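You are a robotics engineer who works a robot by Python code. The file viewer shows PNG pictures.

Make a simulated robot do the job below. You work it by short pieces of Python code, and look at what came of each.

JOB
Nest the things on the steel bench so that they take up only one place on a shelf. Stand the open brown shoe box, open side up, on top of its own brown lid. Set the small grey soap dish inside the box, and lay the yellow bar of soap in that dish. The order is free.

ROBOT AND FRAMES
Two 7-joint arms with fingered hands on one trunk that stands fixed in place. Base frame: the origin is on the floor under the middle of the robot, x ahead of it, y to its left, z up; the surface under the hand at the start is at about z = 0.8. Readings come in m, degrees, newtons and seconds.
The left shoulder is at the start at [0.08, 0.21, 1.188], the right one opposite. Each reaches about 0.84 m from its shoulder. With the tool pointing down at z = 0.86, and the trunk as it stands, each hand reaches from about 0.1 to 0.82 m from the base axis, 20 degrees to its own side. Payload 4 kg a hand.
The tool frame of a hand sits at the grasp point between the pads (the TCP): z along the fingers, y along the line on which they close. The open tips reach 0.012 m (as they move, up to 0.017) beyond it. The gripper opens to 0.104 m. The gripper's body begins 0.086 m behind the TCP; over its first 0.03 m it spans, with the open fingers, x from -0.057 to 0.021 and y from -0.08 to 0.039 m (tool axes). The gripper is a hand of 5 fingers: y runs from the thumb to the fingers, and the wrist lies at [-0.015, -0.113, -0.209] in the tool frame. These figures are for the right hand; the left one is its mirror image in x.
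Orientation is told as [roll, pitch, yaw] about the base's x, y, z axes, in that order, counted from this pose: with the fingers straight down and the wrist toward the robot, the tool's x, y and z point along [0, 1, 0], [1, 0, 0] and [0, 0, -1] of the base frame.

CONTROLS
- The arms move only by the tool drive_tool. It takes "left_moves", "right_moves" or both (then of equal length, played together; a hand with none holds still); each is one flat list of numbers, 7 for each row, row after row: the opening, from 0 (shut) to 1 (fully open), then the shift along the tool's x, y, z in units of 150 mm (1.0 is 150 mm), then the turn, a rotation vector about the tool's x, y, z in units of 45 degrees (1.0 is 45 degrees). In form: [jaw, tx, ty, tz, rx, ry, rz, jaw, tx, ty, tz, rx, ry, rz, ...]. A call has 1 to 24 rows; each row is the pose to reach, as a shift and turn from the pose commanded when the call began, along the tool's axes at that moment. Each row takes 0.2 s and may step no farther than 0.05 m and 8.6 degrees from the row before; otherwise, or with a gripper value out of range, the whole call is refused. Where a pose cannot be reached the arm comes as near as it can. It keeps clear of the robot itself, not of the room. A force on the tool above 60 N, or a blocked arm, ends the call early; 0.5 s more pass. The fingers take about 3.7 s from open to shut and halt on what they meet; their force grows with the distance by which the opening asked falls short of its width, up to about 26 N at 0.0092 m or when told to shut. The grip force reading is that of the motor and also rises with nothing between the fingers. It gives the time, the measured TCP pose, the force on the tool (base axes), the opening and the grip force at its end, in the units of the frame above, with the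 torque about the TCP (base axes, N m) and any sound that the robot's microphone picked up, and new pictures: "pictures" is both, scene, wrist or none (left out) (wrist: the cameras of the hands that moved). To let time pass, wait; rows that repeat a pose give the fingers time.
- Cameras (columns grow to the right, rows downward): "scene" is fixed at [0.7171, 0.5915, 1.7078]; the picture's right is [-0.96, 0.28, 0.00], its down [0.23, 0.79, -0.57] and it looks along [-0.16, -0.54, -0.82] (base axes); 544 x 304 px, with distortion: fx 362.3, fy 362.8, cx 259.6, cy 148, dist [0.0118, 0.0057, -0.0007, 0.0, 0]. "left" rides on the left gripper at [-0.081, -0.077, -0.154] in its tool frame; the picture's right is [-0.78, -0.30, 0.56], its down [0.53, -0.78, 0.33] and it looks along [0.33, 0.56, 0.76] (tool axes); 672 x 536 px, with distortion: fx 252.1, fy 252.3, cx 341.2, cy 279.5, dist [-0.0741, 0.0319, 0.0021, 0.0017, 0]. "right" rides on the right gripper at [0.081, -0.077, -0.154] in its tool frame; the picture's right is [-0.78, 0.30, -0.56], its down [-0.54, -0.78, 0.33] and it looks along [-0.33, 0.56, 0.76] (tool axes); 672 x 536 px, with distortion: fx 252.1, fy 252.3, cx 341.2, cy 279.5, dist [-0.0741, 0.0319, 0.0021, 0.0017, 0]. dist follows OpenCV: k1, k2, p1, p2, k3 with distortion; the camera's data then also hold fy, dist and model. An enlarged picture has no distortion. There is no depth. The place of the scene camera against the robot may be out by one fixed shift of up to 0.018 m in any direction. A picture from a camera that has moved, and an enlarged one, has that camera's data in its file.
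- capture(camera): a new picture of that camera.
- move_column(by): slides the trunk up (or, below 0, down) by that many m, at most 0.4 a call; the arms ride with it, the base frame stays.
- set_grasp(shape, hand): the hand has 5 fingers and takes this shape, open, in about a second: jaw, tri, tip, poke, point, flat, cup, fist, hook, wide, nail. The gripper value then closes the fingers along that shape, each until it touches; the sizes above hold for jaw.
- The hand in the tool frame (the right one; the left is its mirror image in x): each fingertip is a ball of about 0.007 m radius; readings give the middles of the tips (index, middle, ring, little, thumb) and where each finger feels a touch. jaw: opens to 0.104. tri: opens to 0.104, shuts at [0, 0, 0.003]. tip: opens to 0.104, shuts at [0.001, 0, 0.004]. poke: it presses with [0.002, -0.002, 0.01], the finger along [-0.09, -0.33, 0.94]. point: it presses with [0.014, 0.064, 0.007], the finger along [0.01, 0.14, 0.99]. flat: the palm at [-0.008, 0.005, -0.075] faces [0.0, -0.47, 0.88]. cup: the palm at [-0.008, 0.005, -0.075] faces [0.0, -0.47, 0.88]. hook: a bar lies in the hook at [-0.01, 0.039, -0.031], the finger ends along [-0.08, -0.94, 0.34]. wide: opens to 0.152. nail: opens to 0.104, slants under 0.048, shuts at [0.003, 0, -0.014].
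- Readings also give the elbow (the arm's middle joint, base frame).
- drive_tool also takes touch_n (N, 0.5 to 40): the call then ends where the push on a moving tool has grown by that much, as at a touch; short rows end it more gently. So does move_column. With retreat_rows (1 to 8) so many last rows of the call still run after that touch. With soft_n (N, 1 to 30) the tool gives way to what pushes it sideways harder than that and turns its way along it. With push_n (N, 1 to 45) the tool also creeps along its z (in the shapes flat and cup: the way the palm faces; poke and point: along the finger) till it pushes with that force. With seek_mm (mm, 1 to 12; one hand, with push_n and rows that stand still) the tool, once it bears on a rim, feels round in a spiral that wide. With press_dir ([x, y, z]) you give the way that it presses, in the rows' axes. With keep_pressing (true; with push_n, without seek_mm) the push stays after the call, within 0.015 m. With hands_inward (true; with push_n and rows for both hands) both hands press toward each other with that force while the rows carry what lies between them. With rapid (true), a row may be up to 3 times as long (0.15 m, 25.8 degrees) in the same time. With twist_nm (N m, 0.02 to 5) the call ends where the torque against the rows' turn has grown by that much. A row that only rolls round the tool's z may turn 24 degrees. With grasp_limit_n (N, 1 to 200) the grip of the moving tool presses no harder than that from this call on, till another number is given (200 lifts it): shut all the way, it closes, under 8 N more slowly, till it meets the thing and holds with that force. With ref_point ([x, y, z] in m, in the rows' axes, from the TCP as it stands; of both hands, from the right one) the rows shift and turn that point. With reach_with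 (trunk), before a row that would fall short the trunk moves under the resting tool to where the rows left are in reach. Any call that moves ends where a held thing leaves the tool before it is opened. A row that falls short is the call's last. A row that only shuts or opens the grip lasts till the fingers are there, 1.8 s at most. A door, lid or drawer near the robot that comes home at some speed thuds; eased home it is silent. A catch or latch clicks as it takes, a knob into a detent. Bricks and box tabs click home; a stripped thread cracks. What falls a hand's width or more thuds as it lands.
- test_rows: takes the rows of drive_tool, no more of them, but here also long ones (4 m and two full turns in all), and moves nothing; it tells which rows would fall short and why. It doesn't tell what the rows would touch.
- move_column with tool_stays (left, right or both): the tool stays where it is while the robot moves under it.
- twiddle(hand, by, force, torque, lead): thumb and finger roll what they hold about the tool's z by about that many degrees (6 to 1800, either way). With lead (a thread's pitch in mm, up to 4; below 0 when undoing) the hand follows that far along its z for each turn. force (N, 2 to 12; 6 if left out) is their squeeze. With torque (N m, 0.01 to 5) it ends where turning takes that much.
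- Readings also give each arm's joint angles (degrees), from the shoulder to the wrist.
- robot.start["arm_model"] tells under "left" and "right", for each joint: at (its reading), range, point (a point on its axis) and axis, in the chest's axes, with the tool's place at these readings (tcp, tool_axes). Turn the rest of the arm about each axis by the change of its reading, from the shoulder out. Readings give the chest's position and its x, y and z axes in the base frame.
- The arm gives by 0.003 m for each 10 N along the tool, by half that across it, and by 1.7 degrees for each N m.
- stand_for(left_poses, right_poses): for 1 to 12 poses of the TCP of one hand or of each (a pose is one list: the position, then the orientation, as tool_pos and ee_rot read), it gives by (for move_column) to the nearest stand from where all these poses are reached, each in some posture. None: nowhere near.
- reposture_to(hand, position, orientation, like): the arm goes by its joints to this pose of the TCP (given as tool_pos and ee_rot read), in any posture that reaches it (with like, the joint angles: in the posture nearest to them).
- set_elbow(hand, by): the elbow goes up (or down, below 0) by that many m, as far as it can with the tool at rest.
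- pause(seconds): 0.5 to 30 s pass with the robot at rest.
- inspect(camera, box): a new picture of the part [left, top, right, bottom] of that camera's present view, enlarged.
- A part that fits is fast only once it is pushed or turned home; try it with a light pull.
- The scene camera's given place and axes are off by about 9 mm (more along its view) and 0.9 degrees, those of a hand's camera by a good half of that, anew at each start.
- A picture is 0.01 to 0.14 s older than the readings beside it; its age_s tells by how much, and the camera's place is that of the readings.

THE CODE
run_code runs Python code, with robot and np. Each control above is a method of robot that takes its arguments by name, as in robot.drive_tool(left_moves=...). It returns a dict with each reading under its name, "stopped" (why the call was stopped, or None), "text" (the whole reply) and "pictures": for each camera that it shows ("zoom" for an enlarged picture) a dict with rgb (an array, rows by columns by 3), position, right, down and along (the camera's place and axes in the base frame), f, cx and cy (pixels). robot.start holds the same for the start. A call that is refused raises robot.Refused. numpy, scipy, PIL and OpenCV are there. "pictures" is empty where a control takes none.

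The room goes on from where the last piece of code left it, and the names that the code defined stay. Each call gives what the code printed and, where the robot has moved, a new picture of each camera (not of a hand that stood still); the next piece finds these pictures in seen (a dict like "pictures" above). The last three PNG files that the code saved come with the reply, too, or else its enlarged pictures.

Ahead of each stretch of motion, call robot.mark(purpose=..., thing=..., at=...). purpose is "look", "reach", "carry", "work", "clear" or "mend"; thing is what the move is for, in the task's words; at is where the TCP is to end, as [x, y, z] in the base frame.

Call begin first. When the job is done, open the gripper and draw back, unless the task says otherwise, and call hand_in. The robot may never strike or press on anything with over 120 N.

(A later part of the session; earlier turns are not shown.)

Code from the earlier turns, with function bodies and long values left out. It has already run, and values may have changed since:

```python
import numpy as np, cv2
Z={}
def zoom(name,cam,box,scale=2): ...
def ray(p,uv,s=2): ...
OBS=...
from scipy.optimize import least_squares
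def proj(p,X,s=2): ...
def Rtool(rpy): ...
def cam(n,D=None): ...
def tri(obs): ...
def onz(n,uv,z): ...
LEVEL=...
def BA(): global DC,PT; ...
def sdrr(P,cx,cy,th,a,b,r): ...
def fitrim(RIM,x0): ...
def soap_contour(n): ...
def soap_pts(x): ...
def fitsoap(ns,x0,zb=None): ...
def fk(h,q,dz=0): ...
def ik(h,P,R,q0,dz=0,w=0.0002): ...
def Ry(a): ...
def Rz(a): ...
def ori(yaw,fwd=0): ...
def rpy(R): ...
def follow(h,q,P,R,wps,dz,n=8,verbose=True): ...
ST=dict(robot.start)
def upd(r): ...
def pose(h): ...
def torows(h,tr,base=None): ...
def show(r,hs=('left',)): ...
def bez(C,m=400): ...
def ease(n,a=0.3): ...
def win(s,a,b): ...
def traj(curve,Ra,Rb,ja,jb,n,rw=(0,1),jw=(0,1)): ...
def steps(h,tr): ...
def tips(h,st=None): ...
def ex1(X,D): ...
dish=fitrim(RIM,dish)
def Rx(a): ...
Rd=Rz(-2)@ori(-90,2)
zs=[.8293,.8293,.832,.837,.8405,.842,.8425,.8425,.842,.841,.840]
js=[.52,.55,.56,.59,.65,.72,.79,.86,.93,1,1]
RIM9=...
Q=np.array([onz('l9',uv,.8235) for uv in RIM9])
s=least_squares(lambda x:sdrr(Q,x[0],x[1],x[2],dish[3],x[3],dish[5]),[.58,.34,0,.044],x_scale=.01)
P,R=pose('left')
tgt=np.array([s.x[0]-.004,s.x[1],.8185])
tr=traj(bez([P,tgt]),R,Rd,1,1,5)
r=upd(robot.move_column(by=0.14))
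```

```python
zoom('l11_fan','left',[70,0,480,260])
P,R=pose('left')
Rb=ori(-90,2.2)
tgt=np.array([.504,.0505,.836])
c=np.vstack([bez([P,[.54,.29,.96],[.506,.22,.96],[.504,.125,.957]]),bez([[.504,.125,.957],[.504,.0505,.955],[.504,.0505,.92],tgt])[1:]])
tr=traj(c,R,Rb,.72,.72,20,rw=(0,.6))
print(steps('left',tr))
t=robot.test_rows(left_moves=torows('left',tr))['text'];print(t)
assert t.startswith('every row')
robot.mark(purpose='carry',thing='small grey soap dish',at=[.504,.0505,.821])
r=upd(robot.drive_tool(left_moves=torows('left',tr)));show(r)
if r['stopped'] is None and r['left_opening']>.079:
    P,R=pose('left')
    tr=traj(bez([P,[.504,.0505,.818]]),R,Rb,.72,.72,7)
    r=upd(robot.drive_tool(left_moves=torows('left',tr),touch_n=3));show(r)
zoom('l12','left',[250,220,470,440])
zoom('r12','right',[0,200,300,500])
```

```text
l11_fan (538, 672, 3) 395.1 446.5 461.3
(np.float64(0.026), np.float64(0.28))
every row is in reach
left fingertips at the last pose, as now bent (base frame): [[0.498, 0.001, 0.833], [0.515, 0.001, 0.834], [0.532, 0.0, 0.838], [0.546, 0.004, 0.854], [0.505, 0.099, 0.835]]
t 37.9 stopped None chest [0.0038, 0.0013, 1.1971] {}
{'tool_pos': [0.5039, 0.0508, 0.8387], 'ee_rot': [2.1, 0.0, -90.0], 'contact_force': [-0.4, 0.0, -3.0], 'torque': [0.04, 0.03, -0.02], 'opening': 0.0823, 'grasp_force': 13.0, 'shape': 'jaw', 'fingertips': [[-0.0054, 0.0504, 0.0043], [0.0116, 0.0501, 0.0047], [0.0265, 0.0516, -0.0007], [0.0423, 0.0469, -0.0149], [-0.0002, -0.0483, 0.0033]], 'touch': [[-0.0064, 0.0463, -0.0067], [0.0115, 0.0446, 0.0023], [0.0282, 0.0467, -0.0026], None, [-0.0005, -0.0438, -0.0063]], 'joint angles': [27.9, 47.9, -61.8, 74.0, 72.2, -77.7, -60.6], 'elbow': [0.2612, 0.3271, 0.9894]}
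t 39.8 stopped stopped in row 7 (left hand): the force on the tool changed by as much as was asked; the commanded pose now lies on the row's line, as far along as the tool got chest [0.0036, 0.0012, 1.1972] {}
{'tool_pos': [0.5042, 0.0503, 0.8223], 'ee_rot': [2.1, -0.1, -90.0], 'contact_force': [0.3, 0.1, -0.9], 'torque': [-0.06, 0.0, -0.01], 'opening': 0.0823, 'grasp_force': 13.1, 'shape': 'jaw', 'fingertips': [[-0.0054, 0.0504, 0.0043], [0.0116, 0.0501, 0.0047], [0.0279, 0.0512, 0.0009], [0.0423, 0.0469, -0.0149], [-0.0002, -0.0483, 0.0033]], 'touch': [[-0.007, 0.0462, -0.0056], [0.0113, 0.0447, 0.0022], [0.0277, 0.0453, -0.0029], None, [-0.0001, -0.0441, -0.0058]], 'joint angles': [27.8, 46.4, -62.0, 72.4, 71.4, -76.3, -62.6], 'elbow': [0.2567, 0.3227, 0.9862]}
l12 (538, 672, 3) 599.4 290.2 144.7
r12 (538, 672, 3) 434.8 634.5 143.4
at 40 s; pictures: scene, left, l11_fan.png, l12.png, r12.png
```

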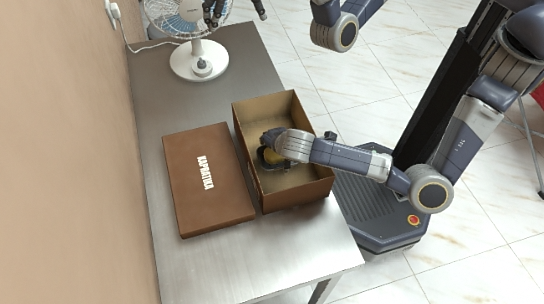

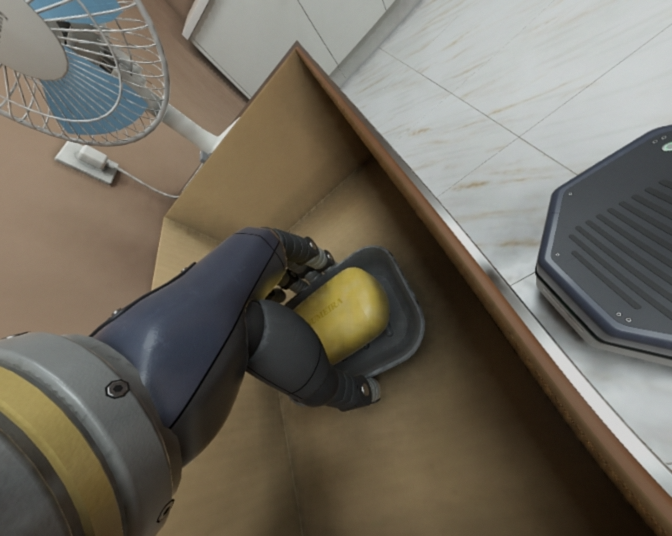

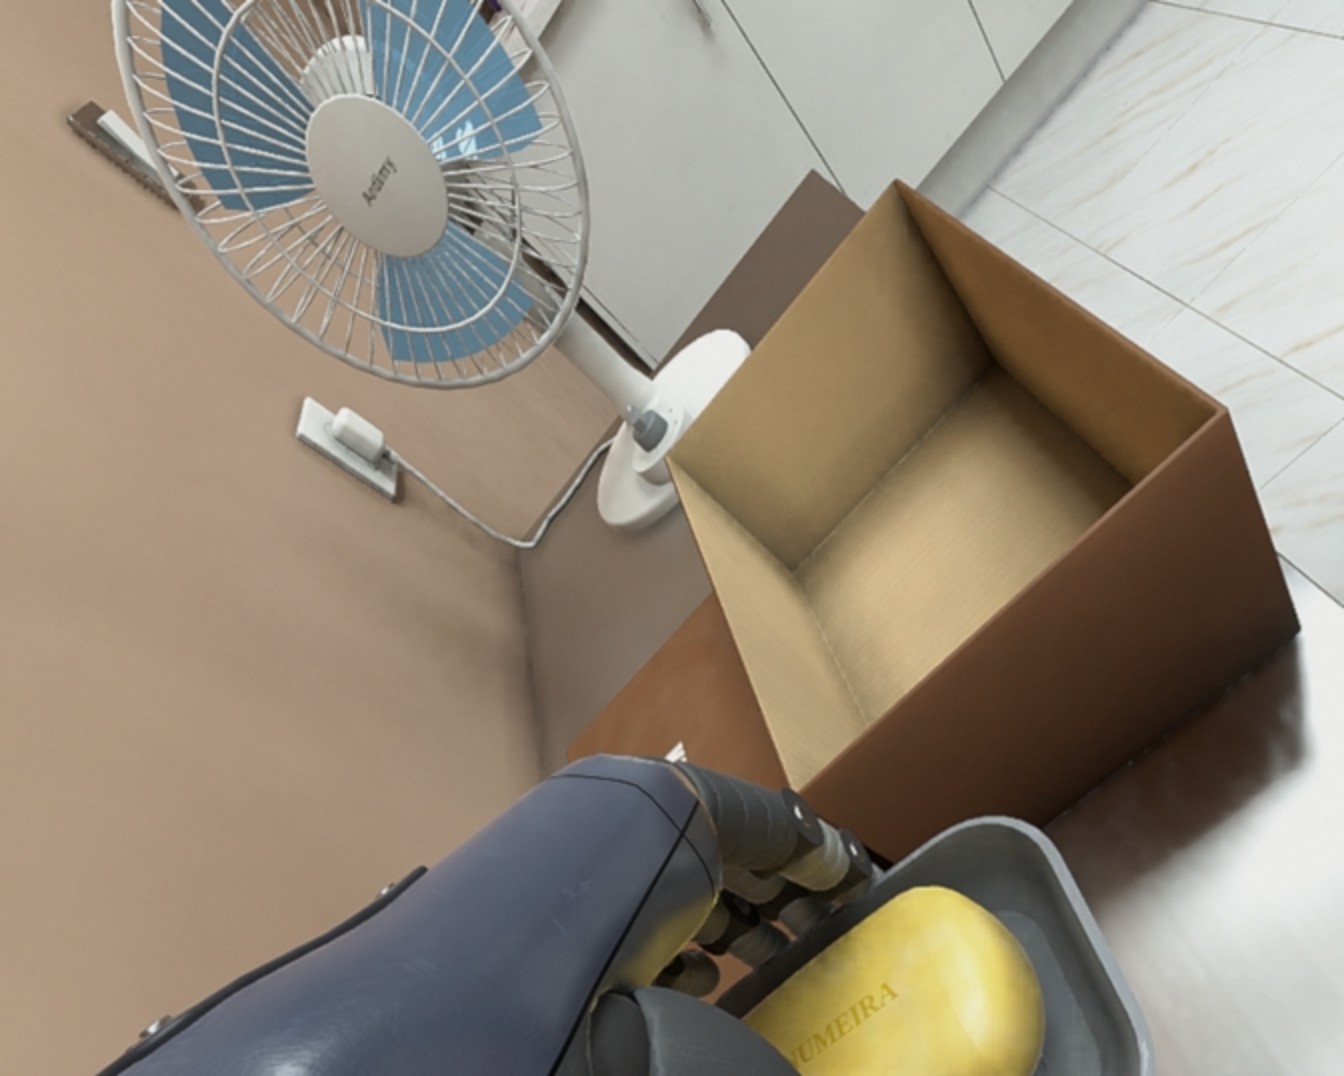

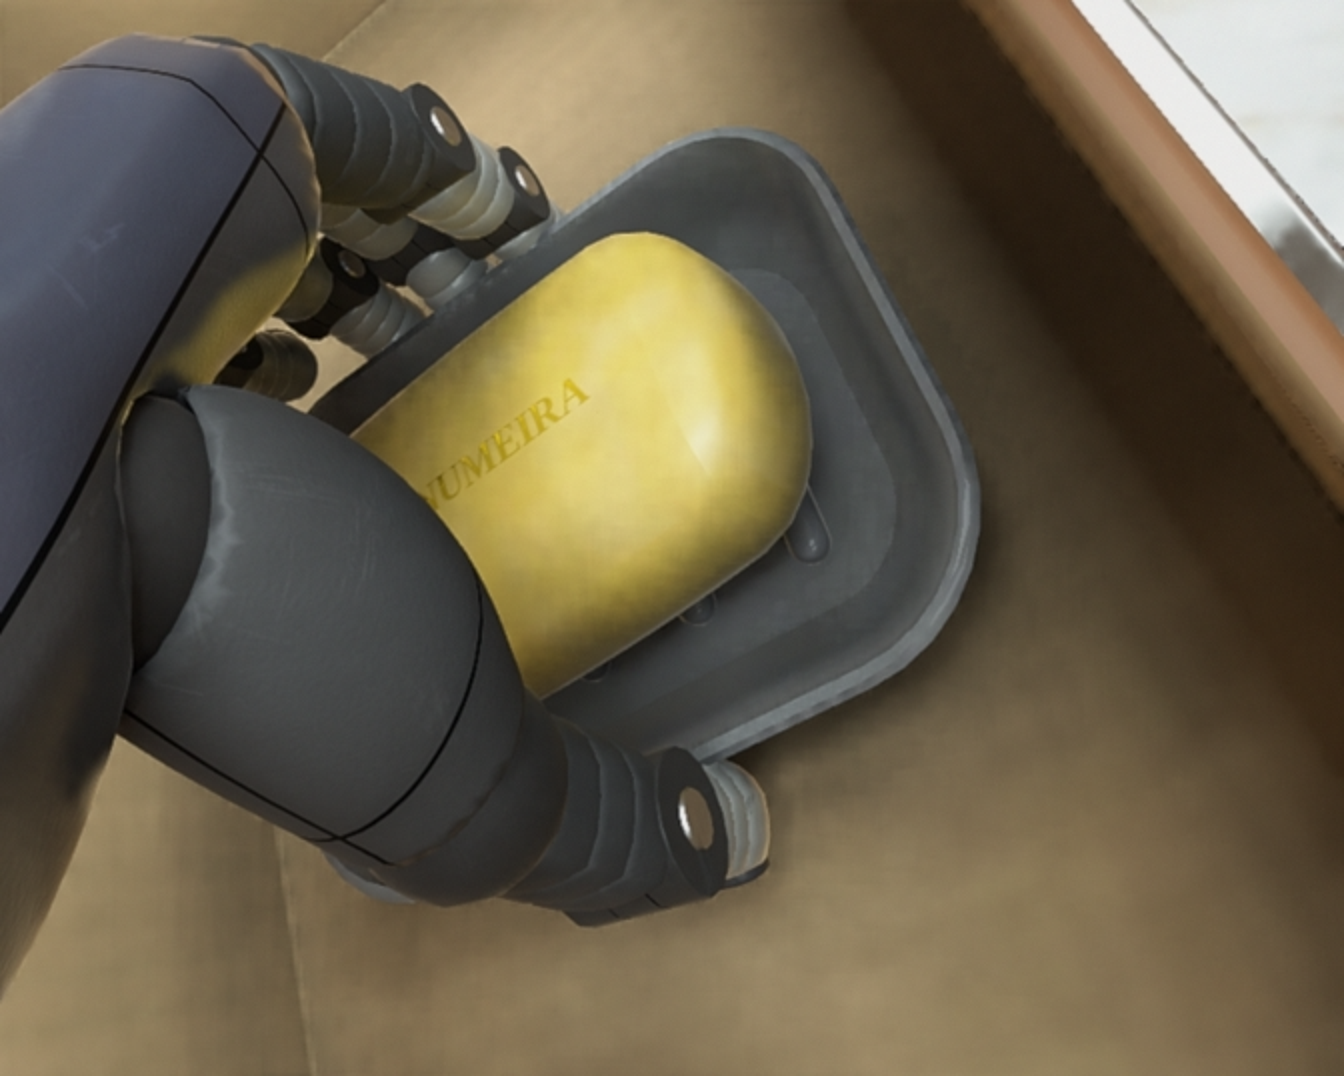

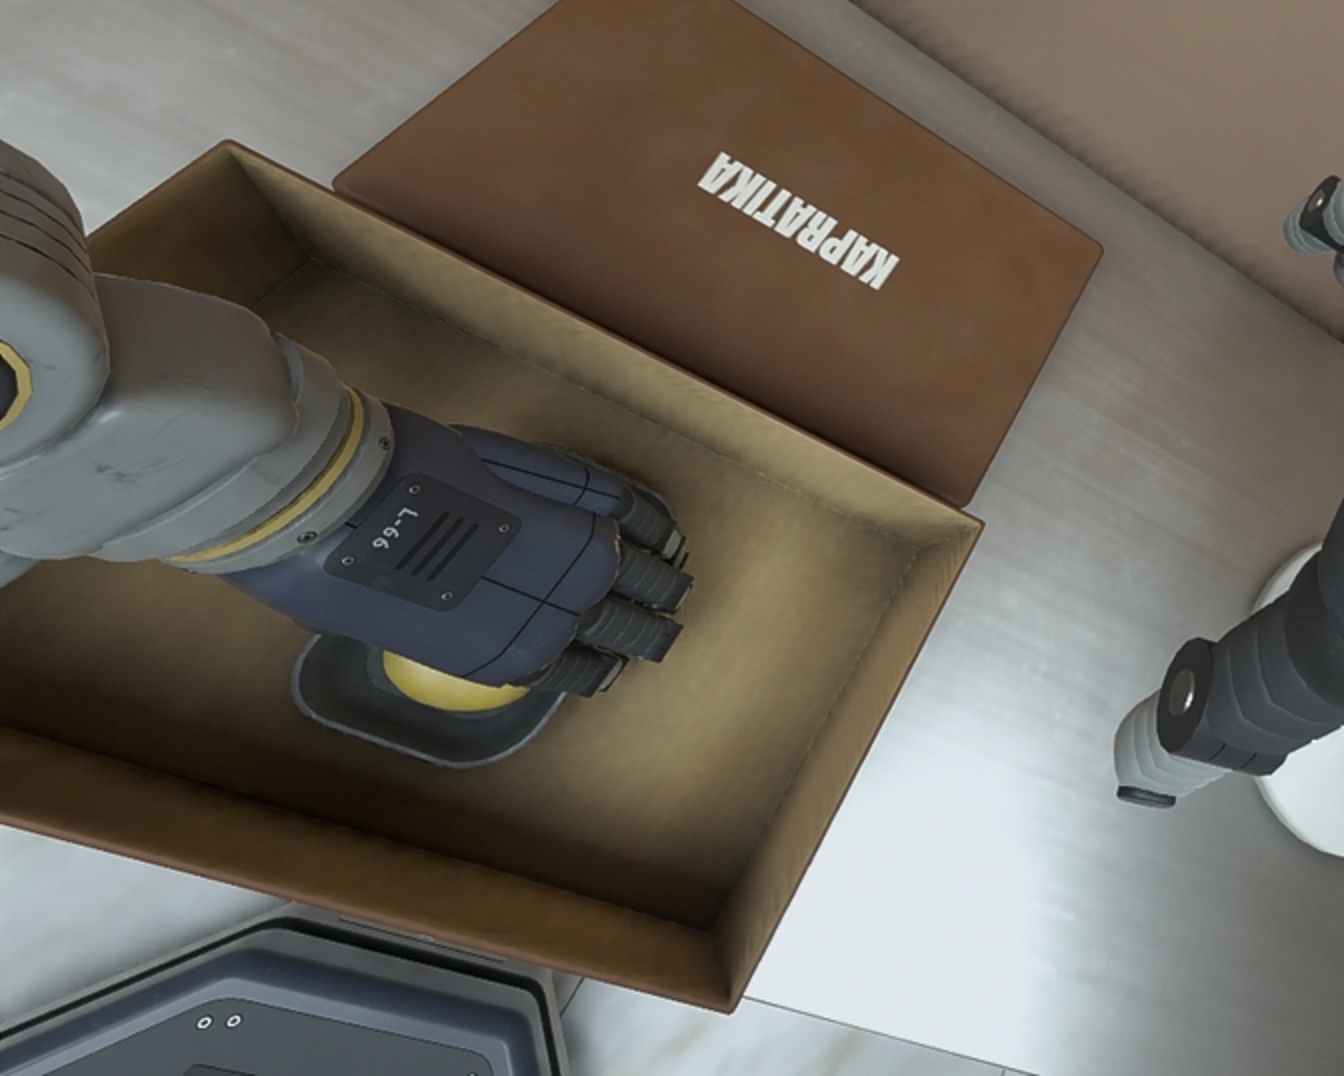

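```python
OBS['A']+= [('l7_box',(240,813)),('r12',(226,139))]
OBS['B']+= [('l7_box',(188,372)),('l11_fan',(666,457)),('r12',(985,522))]
OBS['C']+= [('l11_fan',(896,179)),('r12',(733,1015))]
OBS['Db']+=[('l7_box',(1112,551)),('l11_fan',(1300,629))]
OBS['D']=[('l7_box',(933,8)),('l11_fan',(1228,410)),('l_box',(748,1021))]
OBS['fan_y']+=[('l11_fan',(391,163))]
LEVEL[0].append('D')
BA()
bc=np.mean([PT[k] for k in 'ABCD'],0); lc=np.mean([PT['~'+k] for k in 'EFGH'],0); print(bc,lc)
RL=ori(-90,28); RR=ori(90,28)
yL=(PT['A'][1]+PT['D'][1])/2-.0015; yR=(PT['B'][1]+PT['C'][1])/2+.0015; xg=bc[0]-.005
P,R=pose('left'); Pr,Rr=pose('right')
P1=P-[0,0,.001]
trl=[(P1,R,.97)]+traj(bez([P1,P1+[0,0,.13],[xg,.06,.985],[xg,yL-.01,.985],[xg,yL,.947]]),R,RL,.97,.40,19,rw=(.35,1),jw=(.1,1))
trr=traj(bez([Pr,[.53,yR,1.1],[xg,yR,1.02],[xg,yR,.947]]),Rr,RR,.95,.40,20)
print(steps('left',trl),steps('right',trr))
for p,r_,j in trl: print(p.round(3),round(j,2),'thumb',(p+r_@[0,-j*.052-.016,.011]).round(3),'cam',(p+r_@[-.081,-.077,-.154]).round(3))
d=lc-bc
fl=[([xg,yL,.895],RL,.1),([xg,yL,.95],RL,.1),([xg+d[0],yL,.95],RL,.1),([xg+d[0],yL,.93],RL,.1)]
fr=[([p[0],yR,p[2]],RR,.1) for p,_,_ in fl]
print(robot.test_rows(left_moves=torows('left',trl+fl),right_moves=torows('right',trr+fr))['text'])
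```

```text
cost 33.947112148816224 {'s': array([-0.0086, -0.0017,  0.0048, -0.0049,  0.0011,  0.01  ]), 'l': array([-0.0022,  0.0006,  0.0023, -0.0056,  0.0019, -0.0038]), 'r': array([ 0.0016,  0.0007,  0.0056,  0.0045,  0.004 , -0.0054])}
A [0.6047 0.2041 0.9144] [0.0006 0.0005 0.0008] [1.2, 0.6, 0.4, 1.1, 0.8]
B [ 0.6057 -0.1043  0.9158] [0.0013 0.001  0.0009] [0.3, 0.4, 0.7, 1.1, 0.2, 1.4]
C [ 0.4164 -0.1063  0.9156] [0.0012 0.0014 0.0011] [1.2, 0.3, 0.9, 1.1]
Db [0.4155 0.2035 0.8005] [0.0007 0.001  0.0011] [0.3, 0.1, 0.7, 0.8]
K1 [ 0.7152 -0.004   0.8349] [0.0013 0.001  0.0015] [0.2, 0.8, 0.7]
K2 [ 0.7376 -0.0036  0.8354] [0.0014 0.001  0.0015] [0.5, 0.2, 0.4]
A1 [0.7145 0.103  0.835 ] [0.0011 0.0009 0.0015] [0.2, 0.7, 0.8]
soapP [0.7145 0.3273 0.8293] [0.0004 0.0005 0.001 ] [0.3, 0.8, 1.3, 0.3]
soapA [0.7175 0.285  0.83  ] [0.0005 0.0005 0.001 ] [0.7, 0.2, 0.7, 0.0]
rib1a [0.6148 0.3233 0.807 ] [0.0005 0.0005 0.001 ] [0.4, 0.5, 0.4]
rib1b [0.6159 0.3621 0.8055] [0.0005 0.0005 0.0009] [0.1, 0.1, 0.3]
rib4a [0.5522 0.3246 0.8062] [0.0005 0.0006 0.0012] [0.0, 0.0]
rib4b [0.5534 0.3646 0.8056] [0.0006 0.0006 0.0012] [0.1, 0.1]
fan_y [ 0.6364 -0.3446  1.0661] [0.002  0.0025 0.0013] [0.5, 0.8, 0.5]
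benchNR [ 0.4015 -0.599   0.8001] [0.0025 0.0036 0.0017] [0.1, 0.1]
Ab [0.6038 0.2049 0.7997] [0.0007 0.0006 0.0014] [0.9, 0.9]
~E [0.8231 0.2088 0.8351] [0.0017 0.0015 0.0016] [1.0, 0.7, 0.4]
~F [ 0.8249 -0.1078  0.8351] [0.0023 0.0018 0.0017] [0.9, 1.1, 1.0]
~G [ 0.6272 -0.109   0.8351] [0.0022 0.0024 0.0017] [0.2, 0.2]
~H [0.6275 0.2082 0.8352] [0.0013 0.0012 0.0016] [0.7, 1.0, 0.5]
~Bin [ 0.6016 -0.1     0.8089] [0.0024 0.0036 0.0065] [0.5, 0.5]
~Cin [ 0.419  -0.1038  0.8029] [0.0023 0.0032 0.0073] [0.6, 0.6]
D [0.4155 0.204  0.9153] [0.0007 0.0008 0.0007] [0.2, 0.6, 0.4]
[0.5106 0.0494 0.9153] [0.7257 0.0501 0.8351]
(np.float64(0.0184), np.float64(3.33)) (np.float64(0.0169), np.float64(5.97))
[0.504 0.05  0.821] 0.97 thumb [0.505 0.117 0.81 ] cam [0.418 0.128 0.972]
[0.504 0.05  0.824] 0.97 thumb [0.505 0.117 0.813] cam [0.418 0.128 0.975]
[0.504 0.05  0.831] 0.97 thumb [0.505 0.117 0.82 ] cam [0.418 0.128 0.982]
[0.504 0.05  0.843] 0.97 thumb [0.505 0.117 0.832] cam [0.418 0.128 0.994]
[0.504 0.051 0.858] 0.96 thumb [0.505 0.117 0.847] cam [0.418 0.128 1.009]
[0.504 0.052 0.875] 0.93 thumb [0.505 0.116 0.864] cam [0.418 0.129 1.026]
[0.504 0.054 0.894] 0.89 thumb [0.505 0.116 0.883] cam [0.418 0.131 1.044]
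[0.504 0.057 0.912] 0.85 thumb [0.505 0.118 0.901] cam [0.418 0.135 1.062]
[0.505 0.064 0.929] 0.8 thumb [0.505 0.121 0.918] cam [0.415 0.141 1.078]
[0.505 0.073 0.945] 0.75 thumb [0.506 0.128 0.934] cam [0.409 0.151 1.09 ]
[0.505 0.087 0.957] 0.7 thumb [0.507 0.139 0.946] cam [0.403 0.164 1.098]
[0.505 0.103 0.966] 0.64 thumb [0.507 0.153 0.955] cam [0.395 0.18  1.1  ]
[0.505 0.121 0.97 ] 0.59 thumb [0.508 0.168 0.96 ] cam [0.388 0.198 1.099]
[0.505 0.139 0.972] 0.54 thumb [0.509 0.183 0.962] cam [0.381 0.216 1.093]
[0.505 0.157 0.971] 0.5 thumb [0.509 0.199 0.961] cam [0.374 0.234 1.085]
[0.506 0.174 0.968] 0.46 thumb [0.51  0.214 0.958] cam [0.369 0.251 1.076]
[0.506 0.188 0.962] 0.43 thumb [0.51  0.227 0.952] cam [0.365 0.265 1.065]
[0.506 0.198 0.955] 0.41 thumb [0.511 0.235 0.946] cam [0.363 0.275 1.055]
[0.506 0.202 0.949] 0.4 thumb [0.511 0.239 0.94 ] cam [0.362 0.279 1.048]
[0.506 0.203 0.947] 0.4 thumb [0.511 0.239 0.937] cam [0.362 0.28  1.045]
every row is in reach
left fingertips at the last pose, as now bent (base frame): [[0.717, 0.153, 0.924], [0.732, 0.153, 0.932], [0.745, 0.152, 0.942], [0.751, 0.156, 0.963], [0.722, 0.251, 0.928]]
right fingertips at the last pose, as now bent (base frame): [[0.715, -0.046, 0.924], [0.731, -0.045, 0.931], [0.744, -0.045, 0.942], [0.748, -0.047, 0.966], [0.72, -0.163, 0.927]]
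at 40 s; pictures: scene
```

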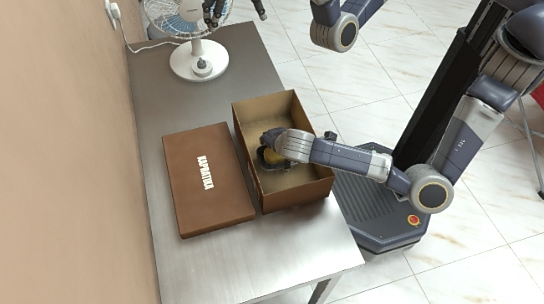

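```python
robot.mark(purpose='clear',thing='small grey soap dish',at=P1.tolist())
r=upd(robot.drive_tool(left_moves=[.97,0,0,0,0,0,0]));show(r)
assert r['stopped'] is None and r['left_fingertips'][0][1]>.054
robot.mark(purpose='reach',thing='open brown shoe box',at=[float(xg),float(yL),.893])
r=upd(robot.drive_tool(left_moves=torows('left',trl[1:]),right_moves=torows('right',traj(bez([Pr,[.53,yR,1.1],[xg,yR,1.02],[xg,yR,.947]]),Rr,RR,.95,.40,19))));show(r,('left','right'))
zoom('s13','scene',[150,60,420,240])
```

```text
t 42.2 stopped None chest [0.0034, 0.0013, 1.1972] {}
{'tool_pos': [0.505, 0.0516, 0.8216], 'ee_rot': [2.1, -0.1, -90.0], 'contact_force': [0.6, 0.1, -0.1], 'mean force': [0.07, -0.19, -0.15], 'torque': [-0.03, 0.03, 0.01], 'opening': 0.0944, 'grasp_force': 0.1, 'shape': 'jaw', 'fingertips': [[-0.0061, 0.0574, 0.0028], [0.0112, 0.0573, 0.0034], [0.0278, 0.0574, 0.0009], [0.0426, 0.0557, -0.0188], [0.0, -0.0574, 0.0018]], 'joint angles': [27.7, 46.5, -62.0, 72.1, 71.4, -76.2, -62.8], 'elbow': [0.2568, 0.3232, 0.9829]}
t 47.2 stopped None chest [0.0027, 0.0002, 1.1965] {}
{'tool_pos': [0.5049, 0.2016, 0.9474], 'ee_rot': [28.1, 0.2, -89.9], 'contact_force': [-0.4, 0.2, -0.1], 'torque': [0.0, -0.03, 0.0], 'opening': 0.0432, 'grasp_force': 0.0, 'shape': 'jaw', 'fingertips': [[-0.0056, 0.0282, 0.0037], [0.0106, 0.0281, 0.0036], [0.0267, 0.0293, 0.0012], [0.0432, 0.0314, -0.0114], [-0.0004, -0.0286, 0.0033]], 'joint angles': [56.9, 44.6, -55.8, 99.7, 71.7, -85.1, -78.2], 'elbow': [0.1776, 0.386, 0.9744]}
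{'tool_pos': [0.504, -0.1042, 0.9479], 'ee_rot': [-28.2, -0.1, 89.8], 'contact_force': [-0.4, 0.0, -0.4], 'torque': [-0.01, 0.02, -0.01], 'opening': 0.0425, 'grasp_force': 0.1, 'shape': 'jaw', 'fingertips': [[0.0057, 0.0284, 0.0041], [-0.0109, 0.0276, 0.0037], [-0.0273, 0.0294, -0.0004], [-0.0428, 0.0305, -0.012], [0.0002, -0.0297, 0.0029]], 'joint angles': [-19.6, 31.2, 26.8, 103.3, 27.7, -107.3, -91.5], 'elbow': [0.2084, -0.1544, 0.9318]}
s13 (307, 544, 3) 619.7 228.7 150.1
at 47 s; pictures: scene, right, left, s13.png
```

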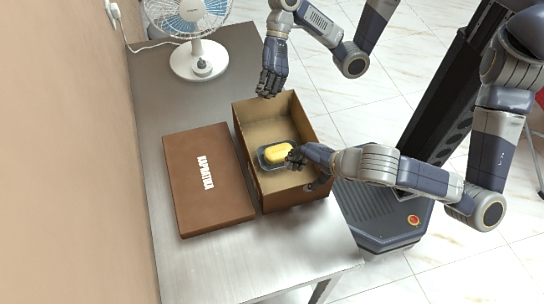

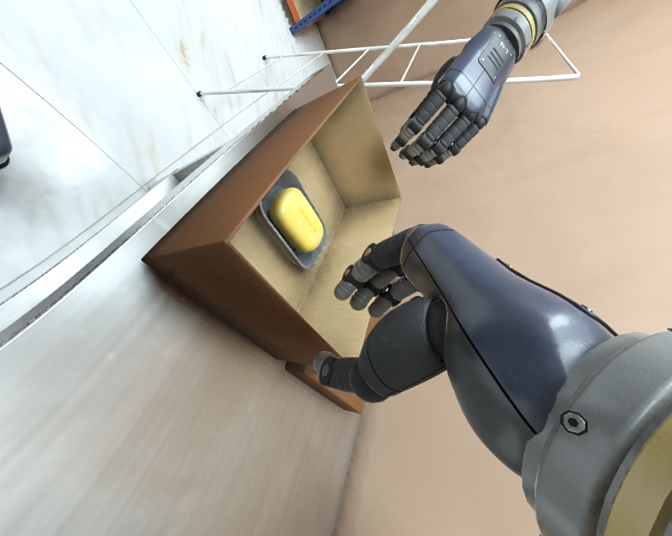

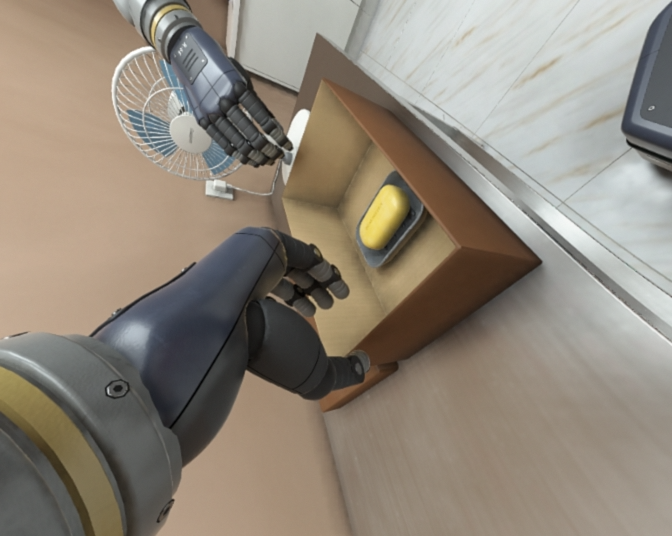

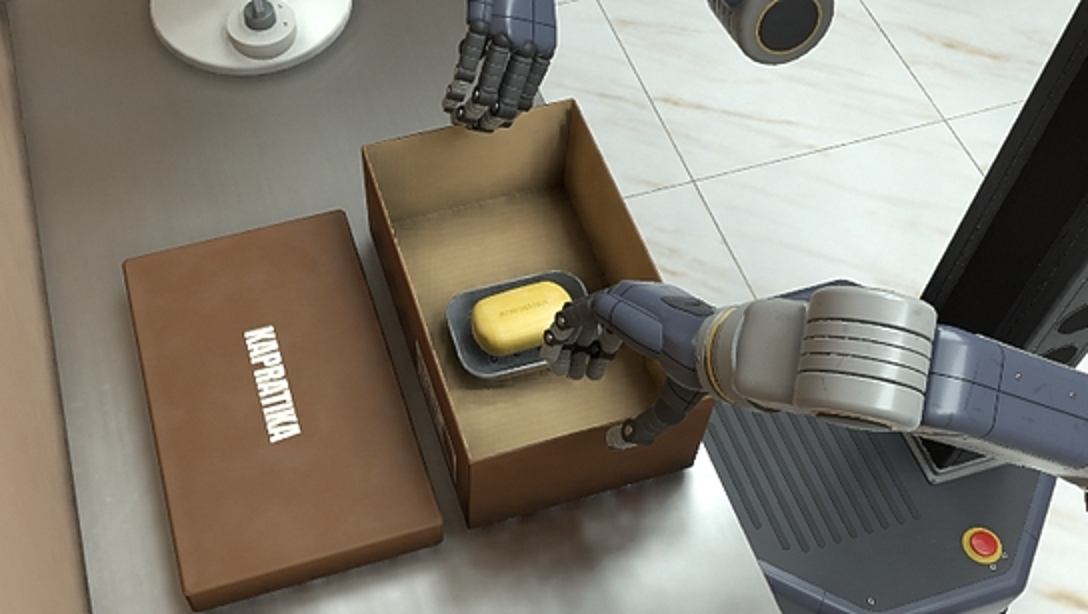

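```python
zoom('l13','left',[300,190,560,420])
zoom('r13','right',[125,190,385,420])
for k in ['D','Db','A','Ab','~H','~E']: print(k,proj(cam('l13'),PT[k]))
for k in ['C','B','~G','~F']: print(k,proj(cam('r13'),PT[k]),proj(cam('r13'),np.r_[PT[k][:2],.800]))
for k in ['A','B','C']: print(k,proj(cam('s13'),PT[k]))
```

```text
l13 (538, 672, 3) 567.4 127.3 210.7
r13 (538, 672, 3) 563.8 540.1 210.7
D [806.2332 263.2723]
Db [1195.1387  334.3946]
A [207.4439 838.7759]
Ab [560.8509 780.6691]
~H [425.2953 842.0652]
~E [ 165.9585 1030.587 ]
C [540.4693 286.8996] [133.0285 354.2844]
B [1138.301   855.6567] [779.1252 792.9783]
~G [908.1661 856.7198] [815.245  838.2956]
~F [1167.9781 1042.8047] [1091.1078 1022.375 ]
A [470.1732 463.1119]
B [361.8059 146.991 ]
C [573.008  97.402]
at 47 s; pictures: l13.png, r13.png
```

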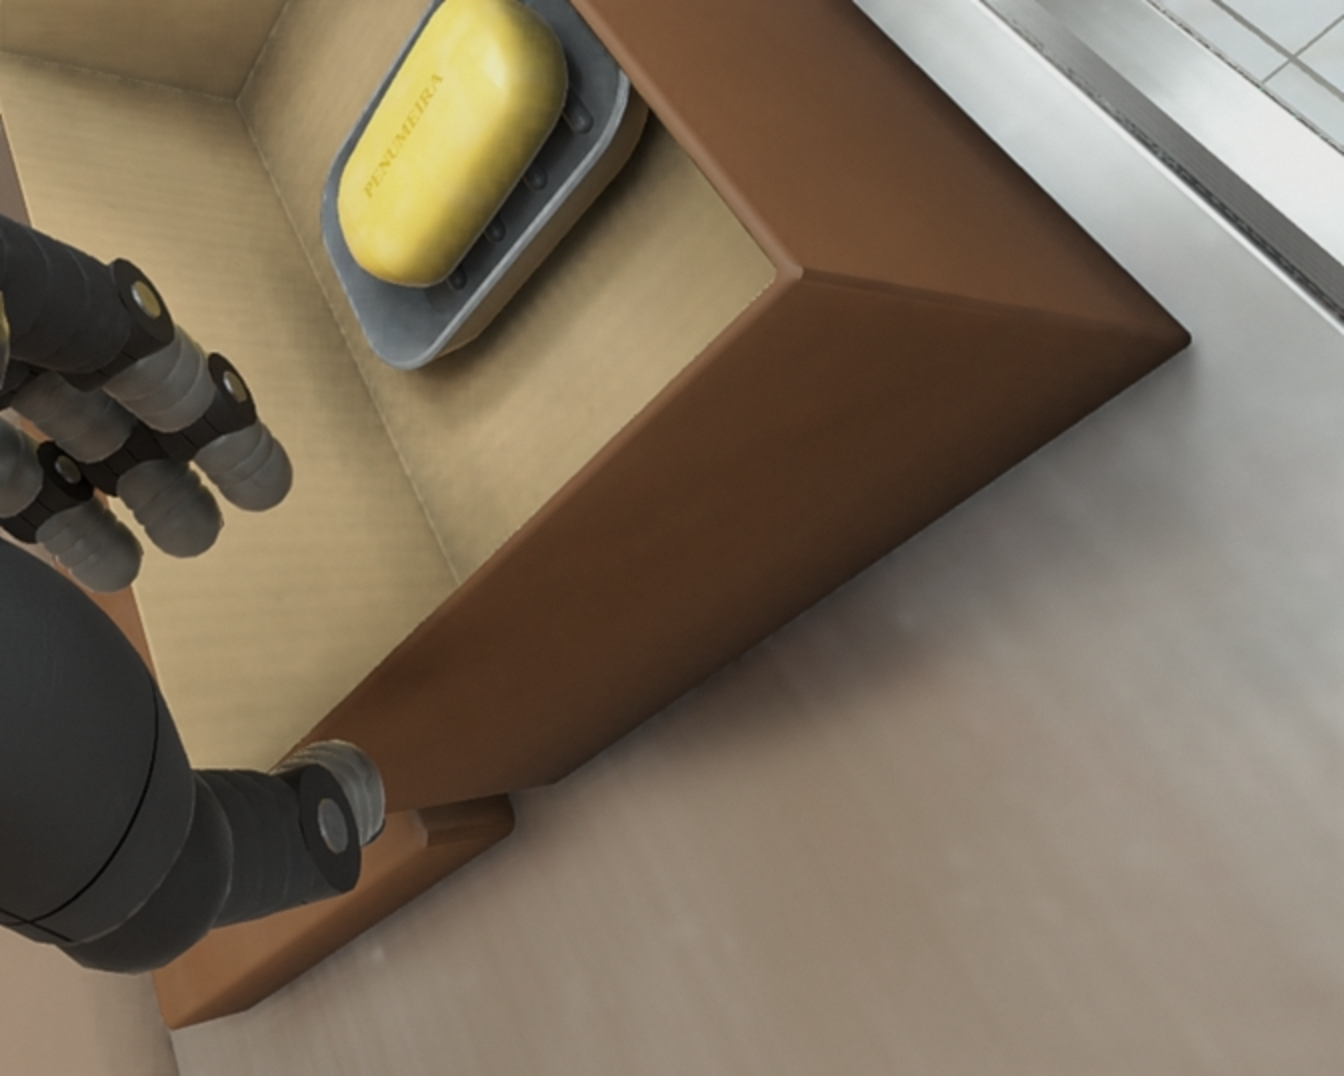

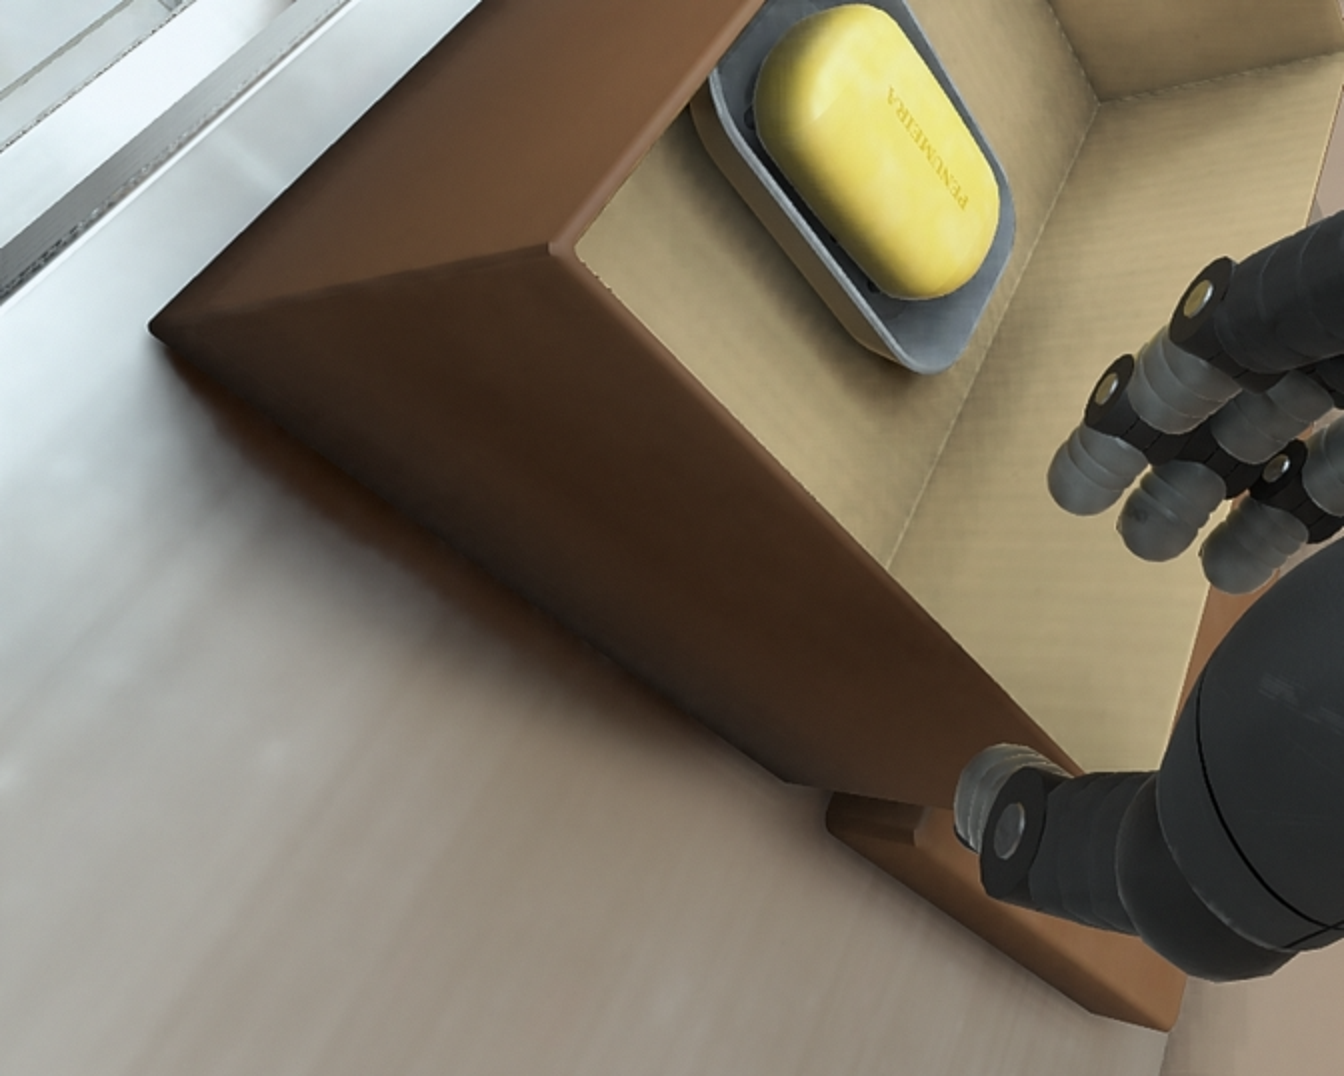

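```python
OBS['D'].append(('l13',(803,271)));OBS['Db'].append(('l13',(1193,340)));OBS['Ab'].append(('l13',(553,785)))
OBS['C'].append(('r13',(549,246)))
OBS['Cb']=[('r13',(146,327))];OBS['Bb']=[('r13',(786,782))]
del OBS['Cb'],OBS['Bb']
TL13,TR13=tips('left'),tips('right')
def ex2(X,D):
    cl,cr=cam('l13',D),cam('r13',D)
    a=(proj(cl,TL13[:3])-[(256,475),(187,522),(109,558)]).ravel()/3
    b=(proj(cr,TR13[:3])-[(1085,479),(1153,525),(1233,560)]).ravel()/3
    c=(proj(cr,np.array([np.r_[X['C'][:2],X['Db'][2]],np.r_[X['B'][:2],X['Db'][2]]]))-[(146,327),(786,782)]).ravel()/3
    return np.r_[a,b,c]
EXTRA=[ex1,ex2];BA()
print(onz('l13',(803,271),PT['D'][2]),onz('l13',(560,512),PT['D'][2]),onz('r13',(549,246),PT['C'][2]),onz('r13',(810,505),PT['C'][2]))
print(proj(cam('l13'),TL13[:3]),proj(cam('r13'),TR13[:3]))
```

```text
cost 53.652958564828815 {'s': array([-0.0093, -0.0034,  0.005 , -0.0059,  0.0033,  0.0151]), 'l': array([-0.002 ,  0.0002,  0.0015, -0.004 ,  0.0012, -0.0006]), 'r': array([0.0014, 0.003 , 0.0039, 0.0043, 0.0053, 0.0005])}
A [0.604  0.2039 0.9154] [0.0004 0.0003 0.0005] [1.1, 0.6, 0.5, 1.1, 0.8]
B [ 0.6037 -0.1039  0.9168] [0.0006 0.0005 0.0006] [0.5, 0.9, 0.6, 1.2, 0.2, 1.4]
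C [ 0.4143 -0.1043  0.9168] [0.0006 0.0005 0.0006] [1.4, 0.1, 1.1, 1.2, 0.5]
Db [0.4153 0.205  0.8028] [0.0004 0.0005 0.0006] [0.6, 0.6, 1.0, 0.8, 0.2]
K1 [ 0.7136 -0.0042  0.8362] [0.0009 0.0008 0.0014] [0.3, 1.1, 0.9]
K2 [ 0.736  -0.0039  0.8367] [0.001  0.0008 0.0014] [0.5, 0.2, 0.4]
A1 [0.7135 0.1026 0.8363] [0.0009 0.0007 0.0013] [0.1, 0.8, 0.9]
soapP [0.7146 0.3266 0.8305] [0.0003 0.0004 0.0008] [0.4, 0.7, 1.2, 0.2]
soapA [0.7174 0.2843 0.8311] [0.0004 0.0004 0.0008] [0.7, 0.1, 0.6, 0.2]
rib1a [0.615  0.323  0.8079] [0.0003 0.0004 0.0007] [0.4, 0.5, 0.4]
rib1b [0.6162 0.3619 0.8064] [0.0003 0.0004 0.0007] [0.1, 0.2, 0.3]
rib4a [0.5524 0.3247 0.8069] [0.0004 0.0004 0.001 ] [0.1, 0.1]
rib4b [0.5538 0.3646 0.8064] [0.0004 0.0005 0.001 ] [0.1, 0.1]
fan_y [ 0.6325 -0.3443  1.0668] [0.0009 0.0019 0.0011] [0.5, 1.4, 1.1]
benchNR [ 0.3978 -0.5935  0.8029] [0.0014 0.0026 0.0014] [0.3, 0.3]
Ab [0.6031 0.2051 0.803 ] [0.0006 0.0004 0.0009] [0.9, 1.2, 0.5]
~E [0.8225 0.2078 0.8364] [0.0017 0.0014 0.0015] [1.1, 0.9, 0.4]
~F [ 0.8227 -0.1081  0.8364] [0.0019 0.0016 0.0015] [1.0, 0.7, 0.6]
~G [ 0.625  -0.1088  0.8364] [0.0019 0.0022 0.0016] [0.2, 0.2]
~H [0.627  0.2081 0.8365] [0.0013 0.0012 0.0015] [0.6, 0.9, 0.4]
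~Bin [ 0.6    -0.0996  0.8099] [0.0022 0.0035 0.0064] [0.1, 0.1]
~Cin [ 0.4171 -0.1026  0.8035] [0.0021 0.003  0.0072] [0.7, 0.7]
D [0.415  0.2052 0.9164] [0.0004 0.0004 0.0004] [0.7, 0.3, 0.4, 0.4]
[0.4152 0.2052 0.9164] [0.4662 0.2062 0.9164] [ 0.4142 -0.1042  0.9168] [ 0.4697 -0.1039  0.9168]
[[258.4853 474.7335]
 [189.4582 520.6768]
 [114.7361 555.2614]] [[1083.4478  476.4997]
 [1154.4857  526.9531]
 [1237.7488  557.8025]]
at 47 s; pictures: none, as the robot has not moved
```

```python
P,R=pose('left'); Pr,Rr=pose('right')
gl=np.array([.5045,.2033,.892]); gr=np.array([.5045,-.1025,.892])
trl=traj(bez([P,gl+[0,0,.025],gl]),R,RL,.36,.17,7); trr=traj(bez([Pr,gr+[0,0,.025],gr]),Rr,RR,.36,.17,7)
robot.mark(purpose='reach',thing='open brown shoe box',at=gl.tolist())
r=upd(robot.drive_tool(left_moves=torows('left',trl),right_moves=torows('right',trr),touch_n=6));show(r,('left','right'))
zoom('s14','scene',[150,60,420,240])
```

```text
t 50.1 stopped None chest [0.0031, 0.0008, 1.1983] {}
{'tool_pos': [0.5048, 0.2028, 0.8933], 'ee_rot': [28.0, 0.1, -89.7], 'contact_force': [0.2, 0.4, 0.0], 'torque': [-0.02, 0.01, 0.01], 'opening': 0.0175, 'grasp_force': 0.1, 'shape': 'jaw', 'fingertips': [[-0.0062, 0.0139, 0.0039], [0.0116, 0.0164, 0.0044], [0.0268, 0.0171, 0.0009], [0.042, 0.0178, -0.012], [0.0001, -0.0127, 0.0018]], 'joint angles': [59.7, 37.0, -59.4, 96.5, 67.0, -81.4, -86.2], 'elbow': [0.1529, 0.3706, 0.9517]}
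{'tool_pos': [0.5042, -0.1019, 0.8909], 'ee_rot': [-28.0, 0.0, 90.3], 'contact_force': [0.1, -0.4, 0.1], 'torque': [0.03, -0.03, 0.04], 'opening': 0.0178, 'grasp_force': 0.0, 'shape': 'jaw', 'fingertips': [[0.0063, 0.0154, 0.0037], [-0.0106, 0.0158, 0.0041], [-0.0269, 0.0164, -0.0001], [-0.0419, 0.0191, -0.0119], [-0.0003, -0.0168, 0.0029]], 'joint angles': [-22.1, 23.8, 29.2, 99.8, 29.3, -98.3, -96.7], 'elbow': [0.1736, -0.161, 0.9173]}
s14 (307, 544, 3) 619.7 228.7 150.1
at 50 s; pictures: scene, right, left, s14.png
```

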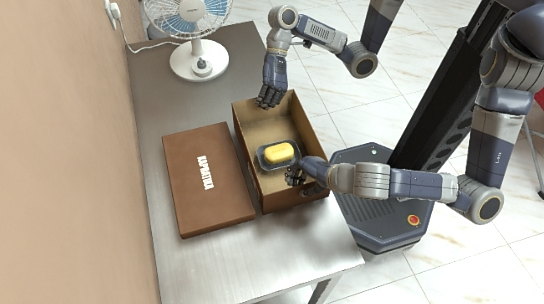

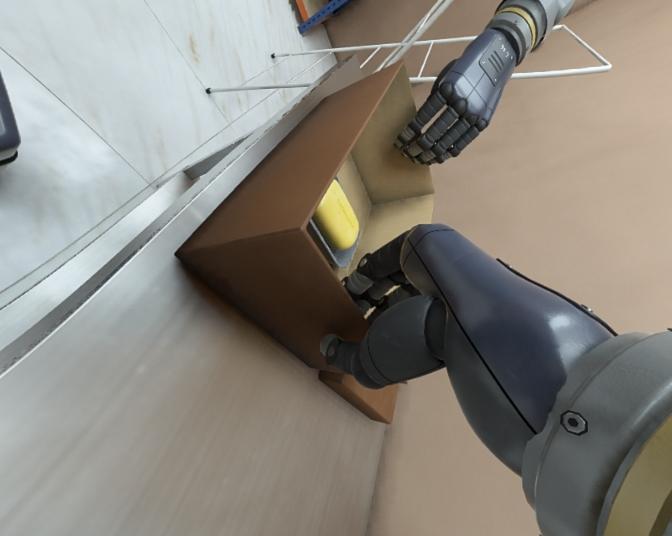

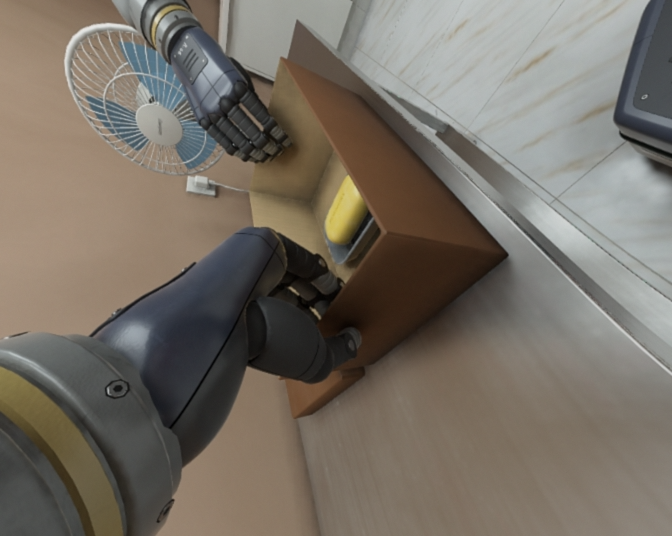

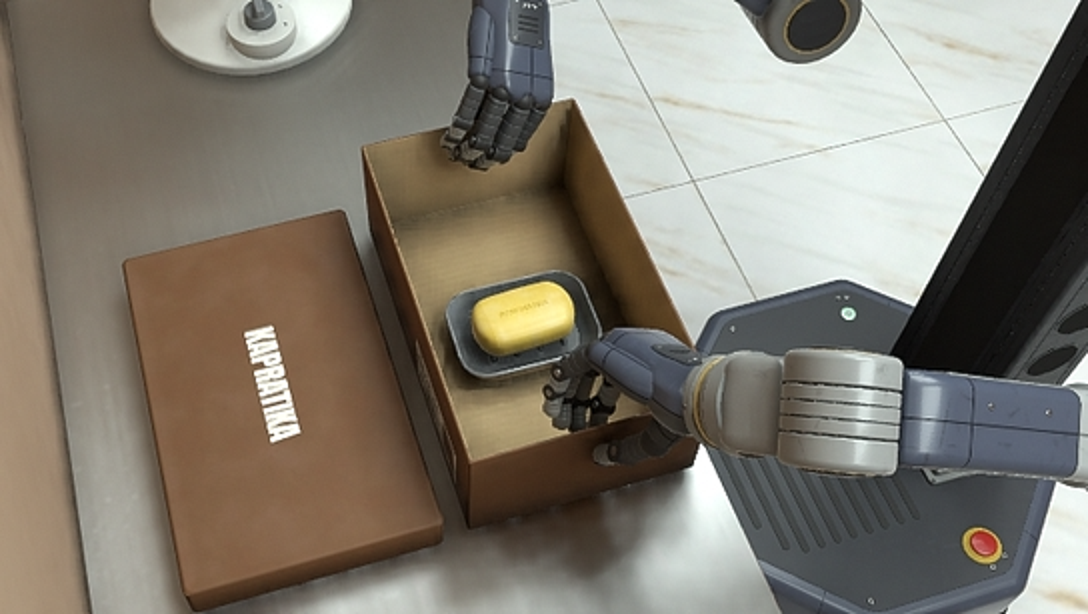

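```python
r=upd(robot.drive_tool(left_moves=[0,0,0,0,0,0,0],right_moves=[0,0,0,0,0,0,0],grasp_limit_n=20));show(r,('left','right'))
zoom('s15','scene',[150,60,420,240])
zoom('l15','left',[270,190,530,420])
zoom('r15','right',[155,190,415,420])
ST15=dict(ST)
```

```text
t 51.8 stopped None chest [0.0032, 0.001, 1.1983] {}
{'tool_pos': [0.5048, 0.2029, 0.8933], 'ee_rot': [28.1, 0.1, -90.0], 'contact_force': [0.0, 1.4, -0.1], 'mean force': [-0.09, 0.52, 0.06], 'torque': [0.05, -0.01, -0.09], 'opening': 0.0003, 'grasp_force': 19.4, 'shape': 'jaw', 'fingertips': [[-0.0053, 0.0045, 0.003], [0.0107, 0.006, 0.0041], [0.0272, 0.0045, 0.001], [0.043, 0.004, -0.0114], [0.0001, -0.0066, 0.0021]], 'touch': [[-0.0061, 0.0007, 0.003], [0.0099, -0.0001, 0.0034], [0.0267, 0.0009, 0.0007], None, [-0.0004, -0.0026, 0.0025]], 'joint angles': [59.7, 37.1, -59.4, 96.5, 67.0, -81.4, -86.4], 'elbow': [0.1529, 0.3706, 0.9517]}
{'tool_pos': [0.5046, -0.1022, 0.8913], 'ee_rot': [-28.0, 0.0, 90.3], 'contact_force': [-0.1, -1.1, 0.7], 'mean force': [-0.05, -0.2, 0.44], 'torque': [-0.02, 0.02, 0.05], 'opening': 0.0, 'grasp_force': 19.9, 'shape': 'jaw', 'fingertips': [[0.0078, 0.0041, 0.0035], [-0.0099, 0.0056, 0.0034], [-0.0285, 0.0054, -0.0001], [-0.0428, 0.0028, -0.0116], [0.0012, -0.0082, 0.0035]], 'touch': [[0.0078, 0.0005, 0.0035], [-0.0095, 0.0001, 0.0027], [-0.0278, 0.0003, 0.0006], None, [0.0017, -0.0032, 0.0035]], 'joint angles': [-22.0, 23.9, 29.2, 99.8, 29.2, -98.4, -96.8], 'elbow': [0.1736, -0.161, 0.9173]}
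s15 (307, 544, 3) 619.7 228.7 150.1
l15 (538, 672, 3) 568.5 197.8 210.1
r15 (538, 672, 3) 565.6 469.8 210.1
at 52 s; pictures: scene, right, left, s15.png, l15.png, r15.png
```

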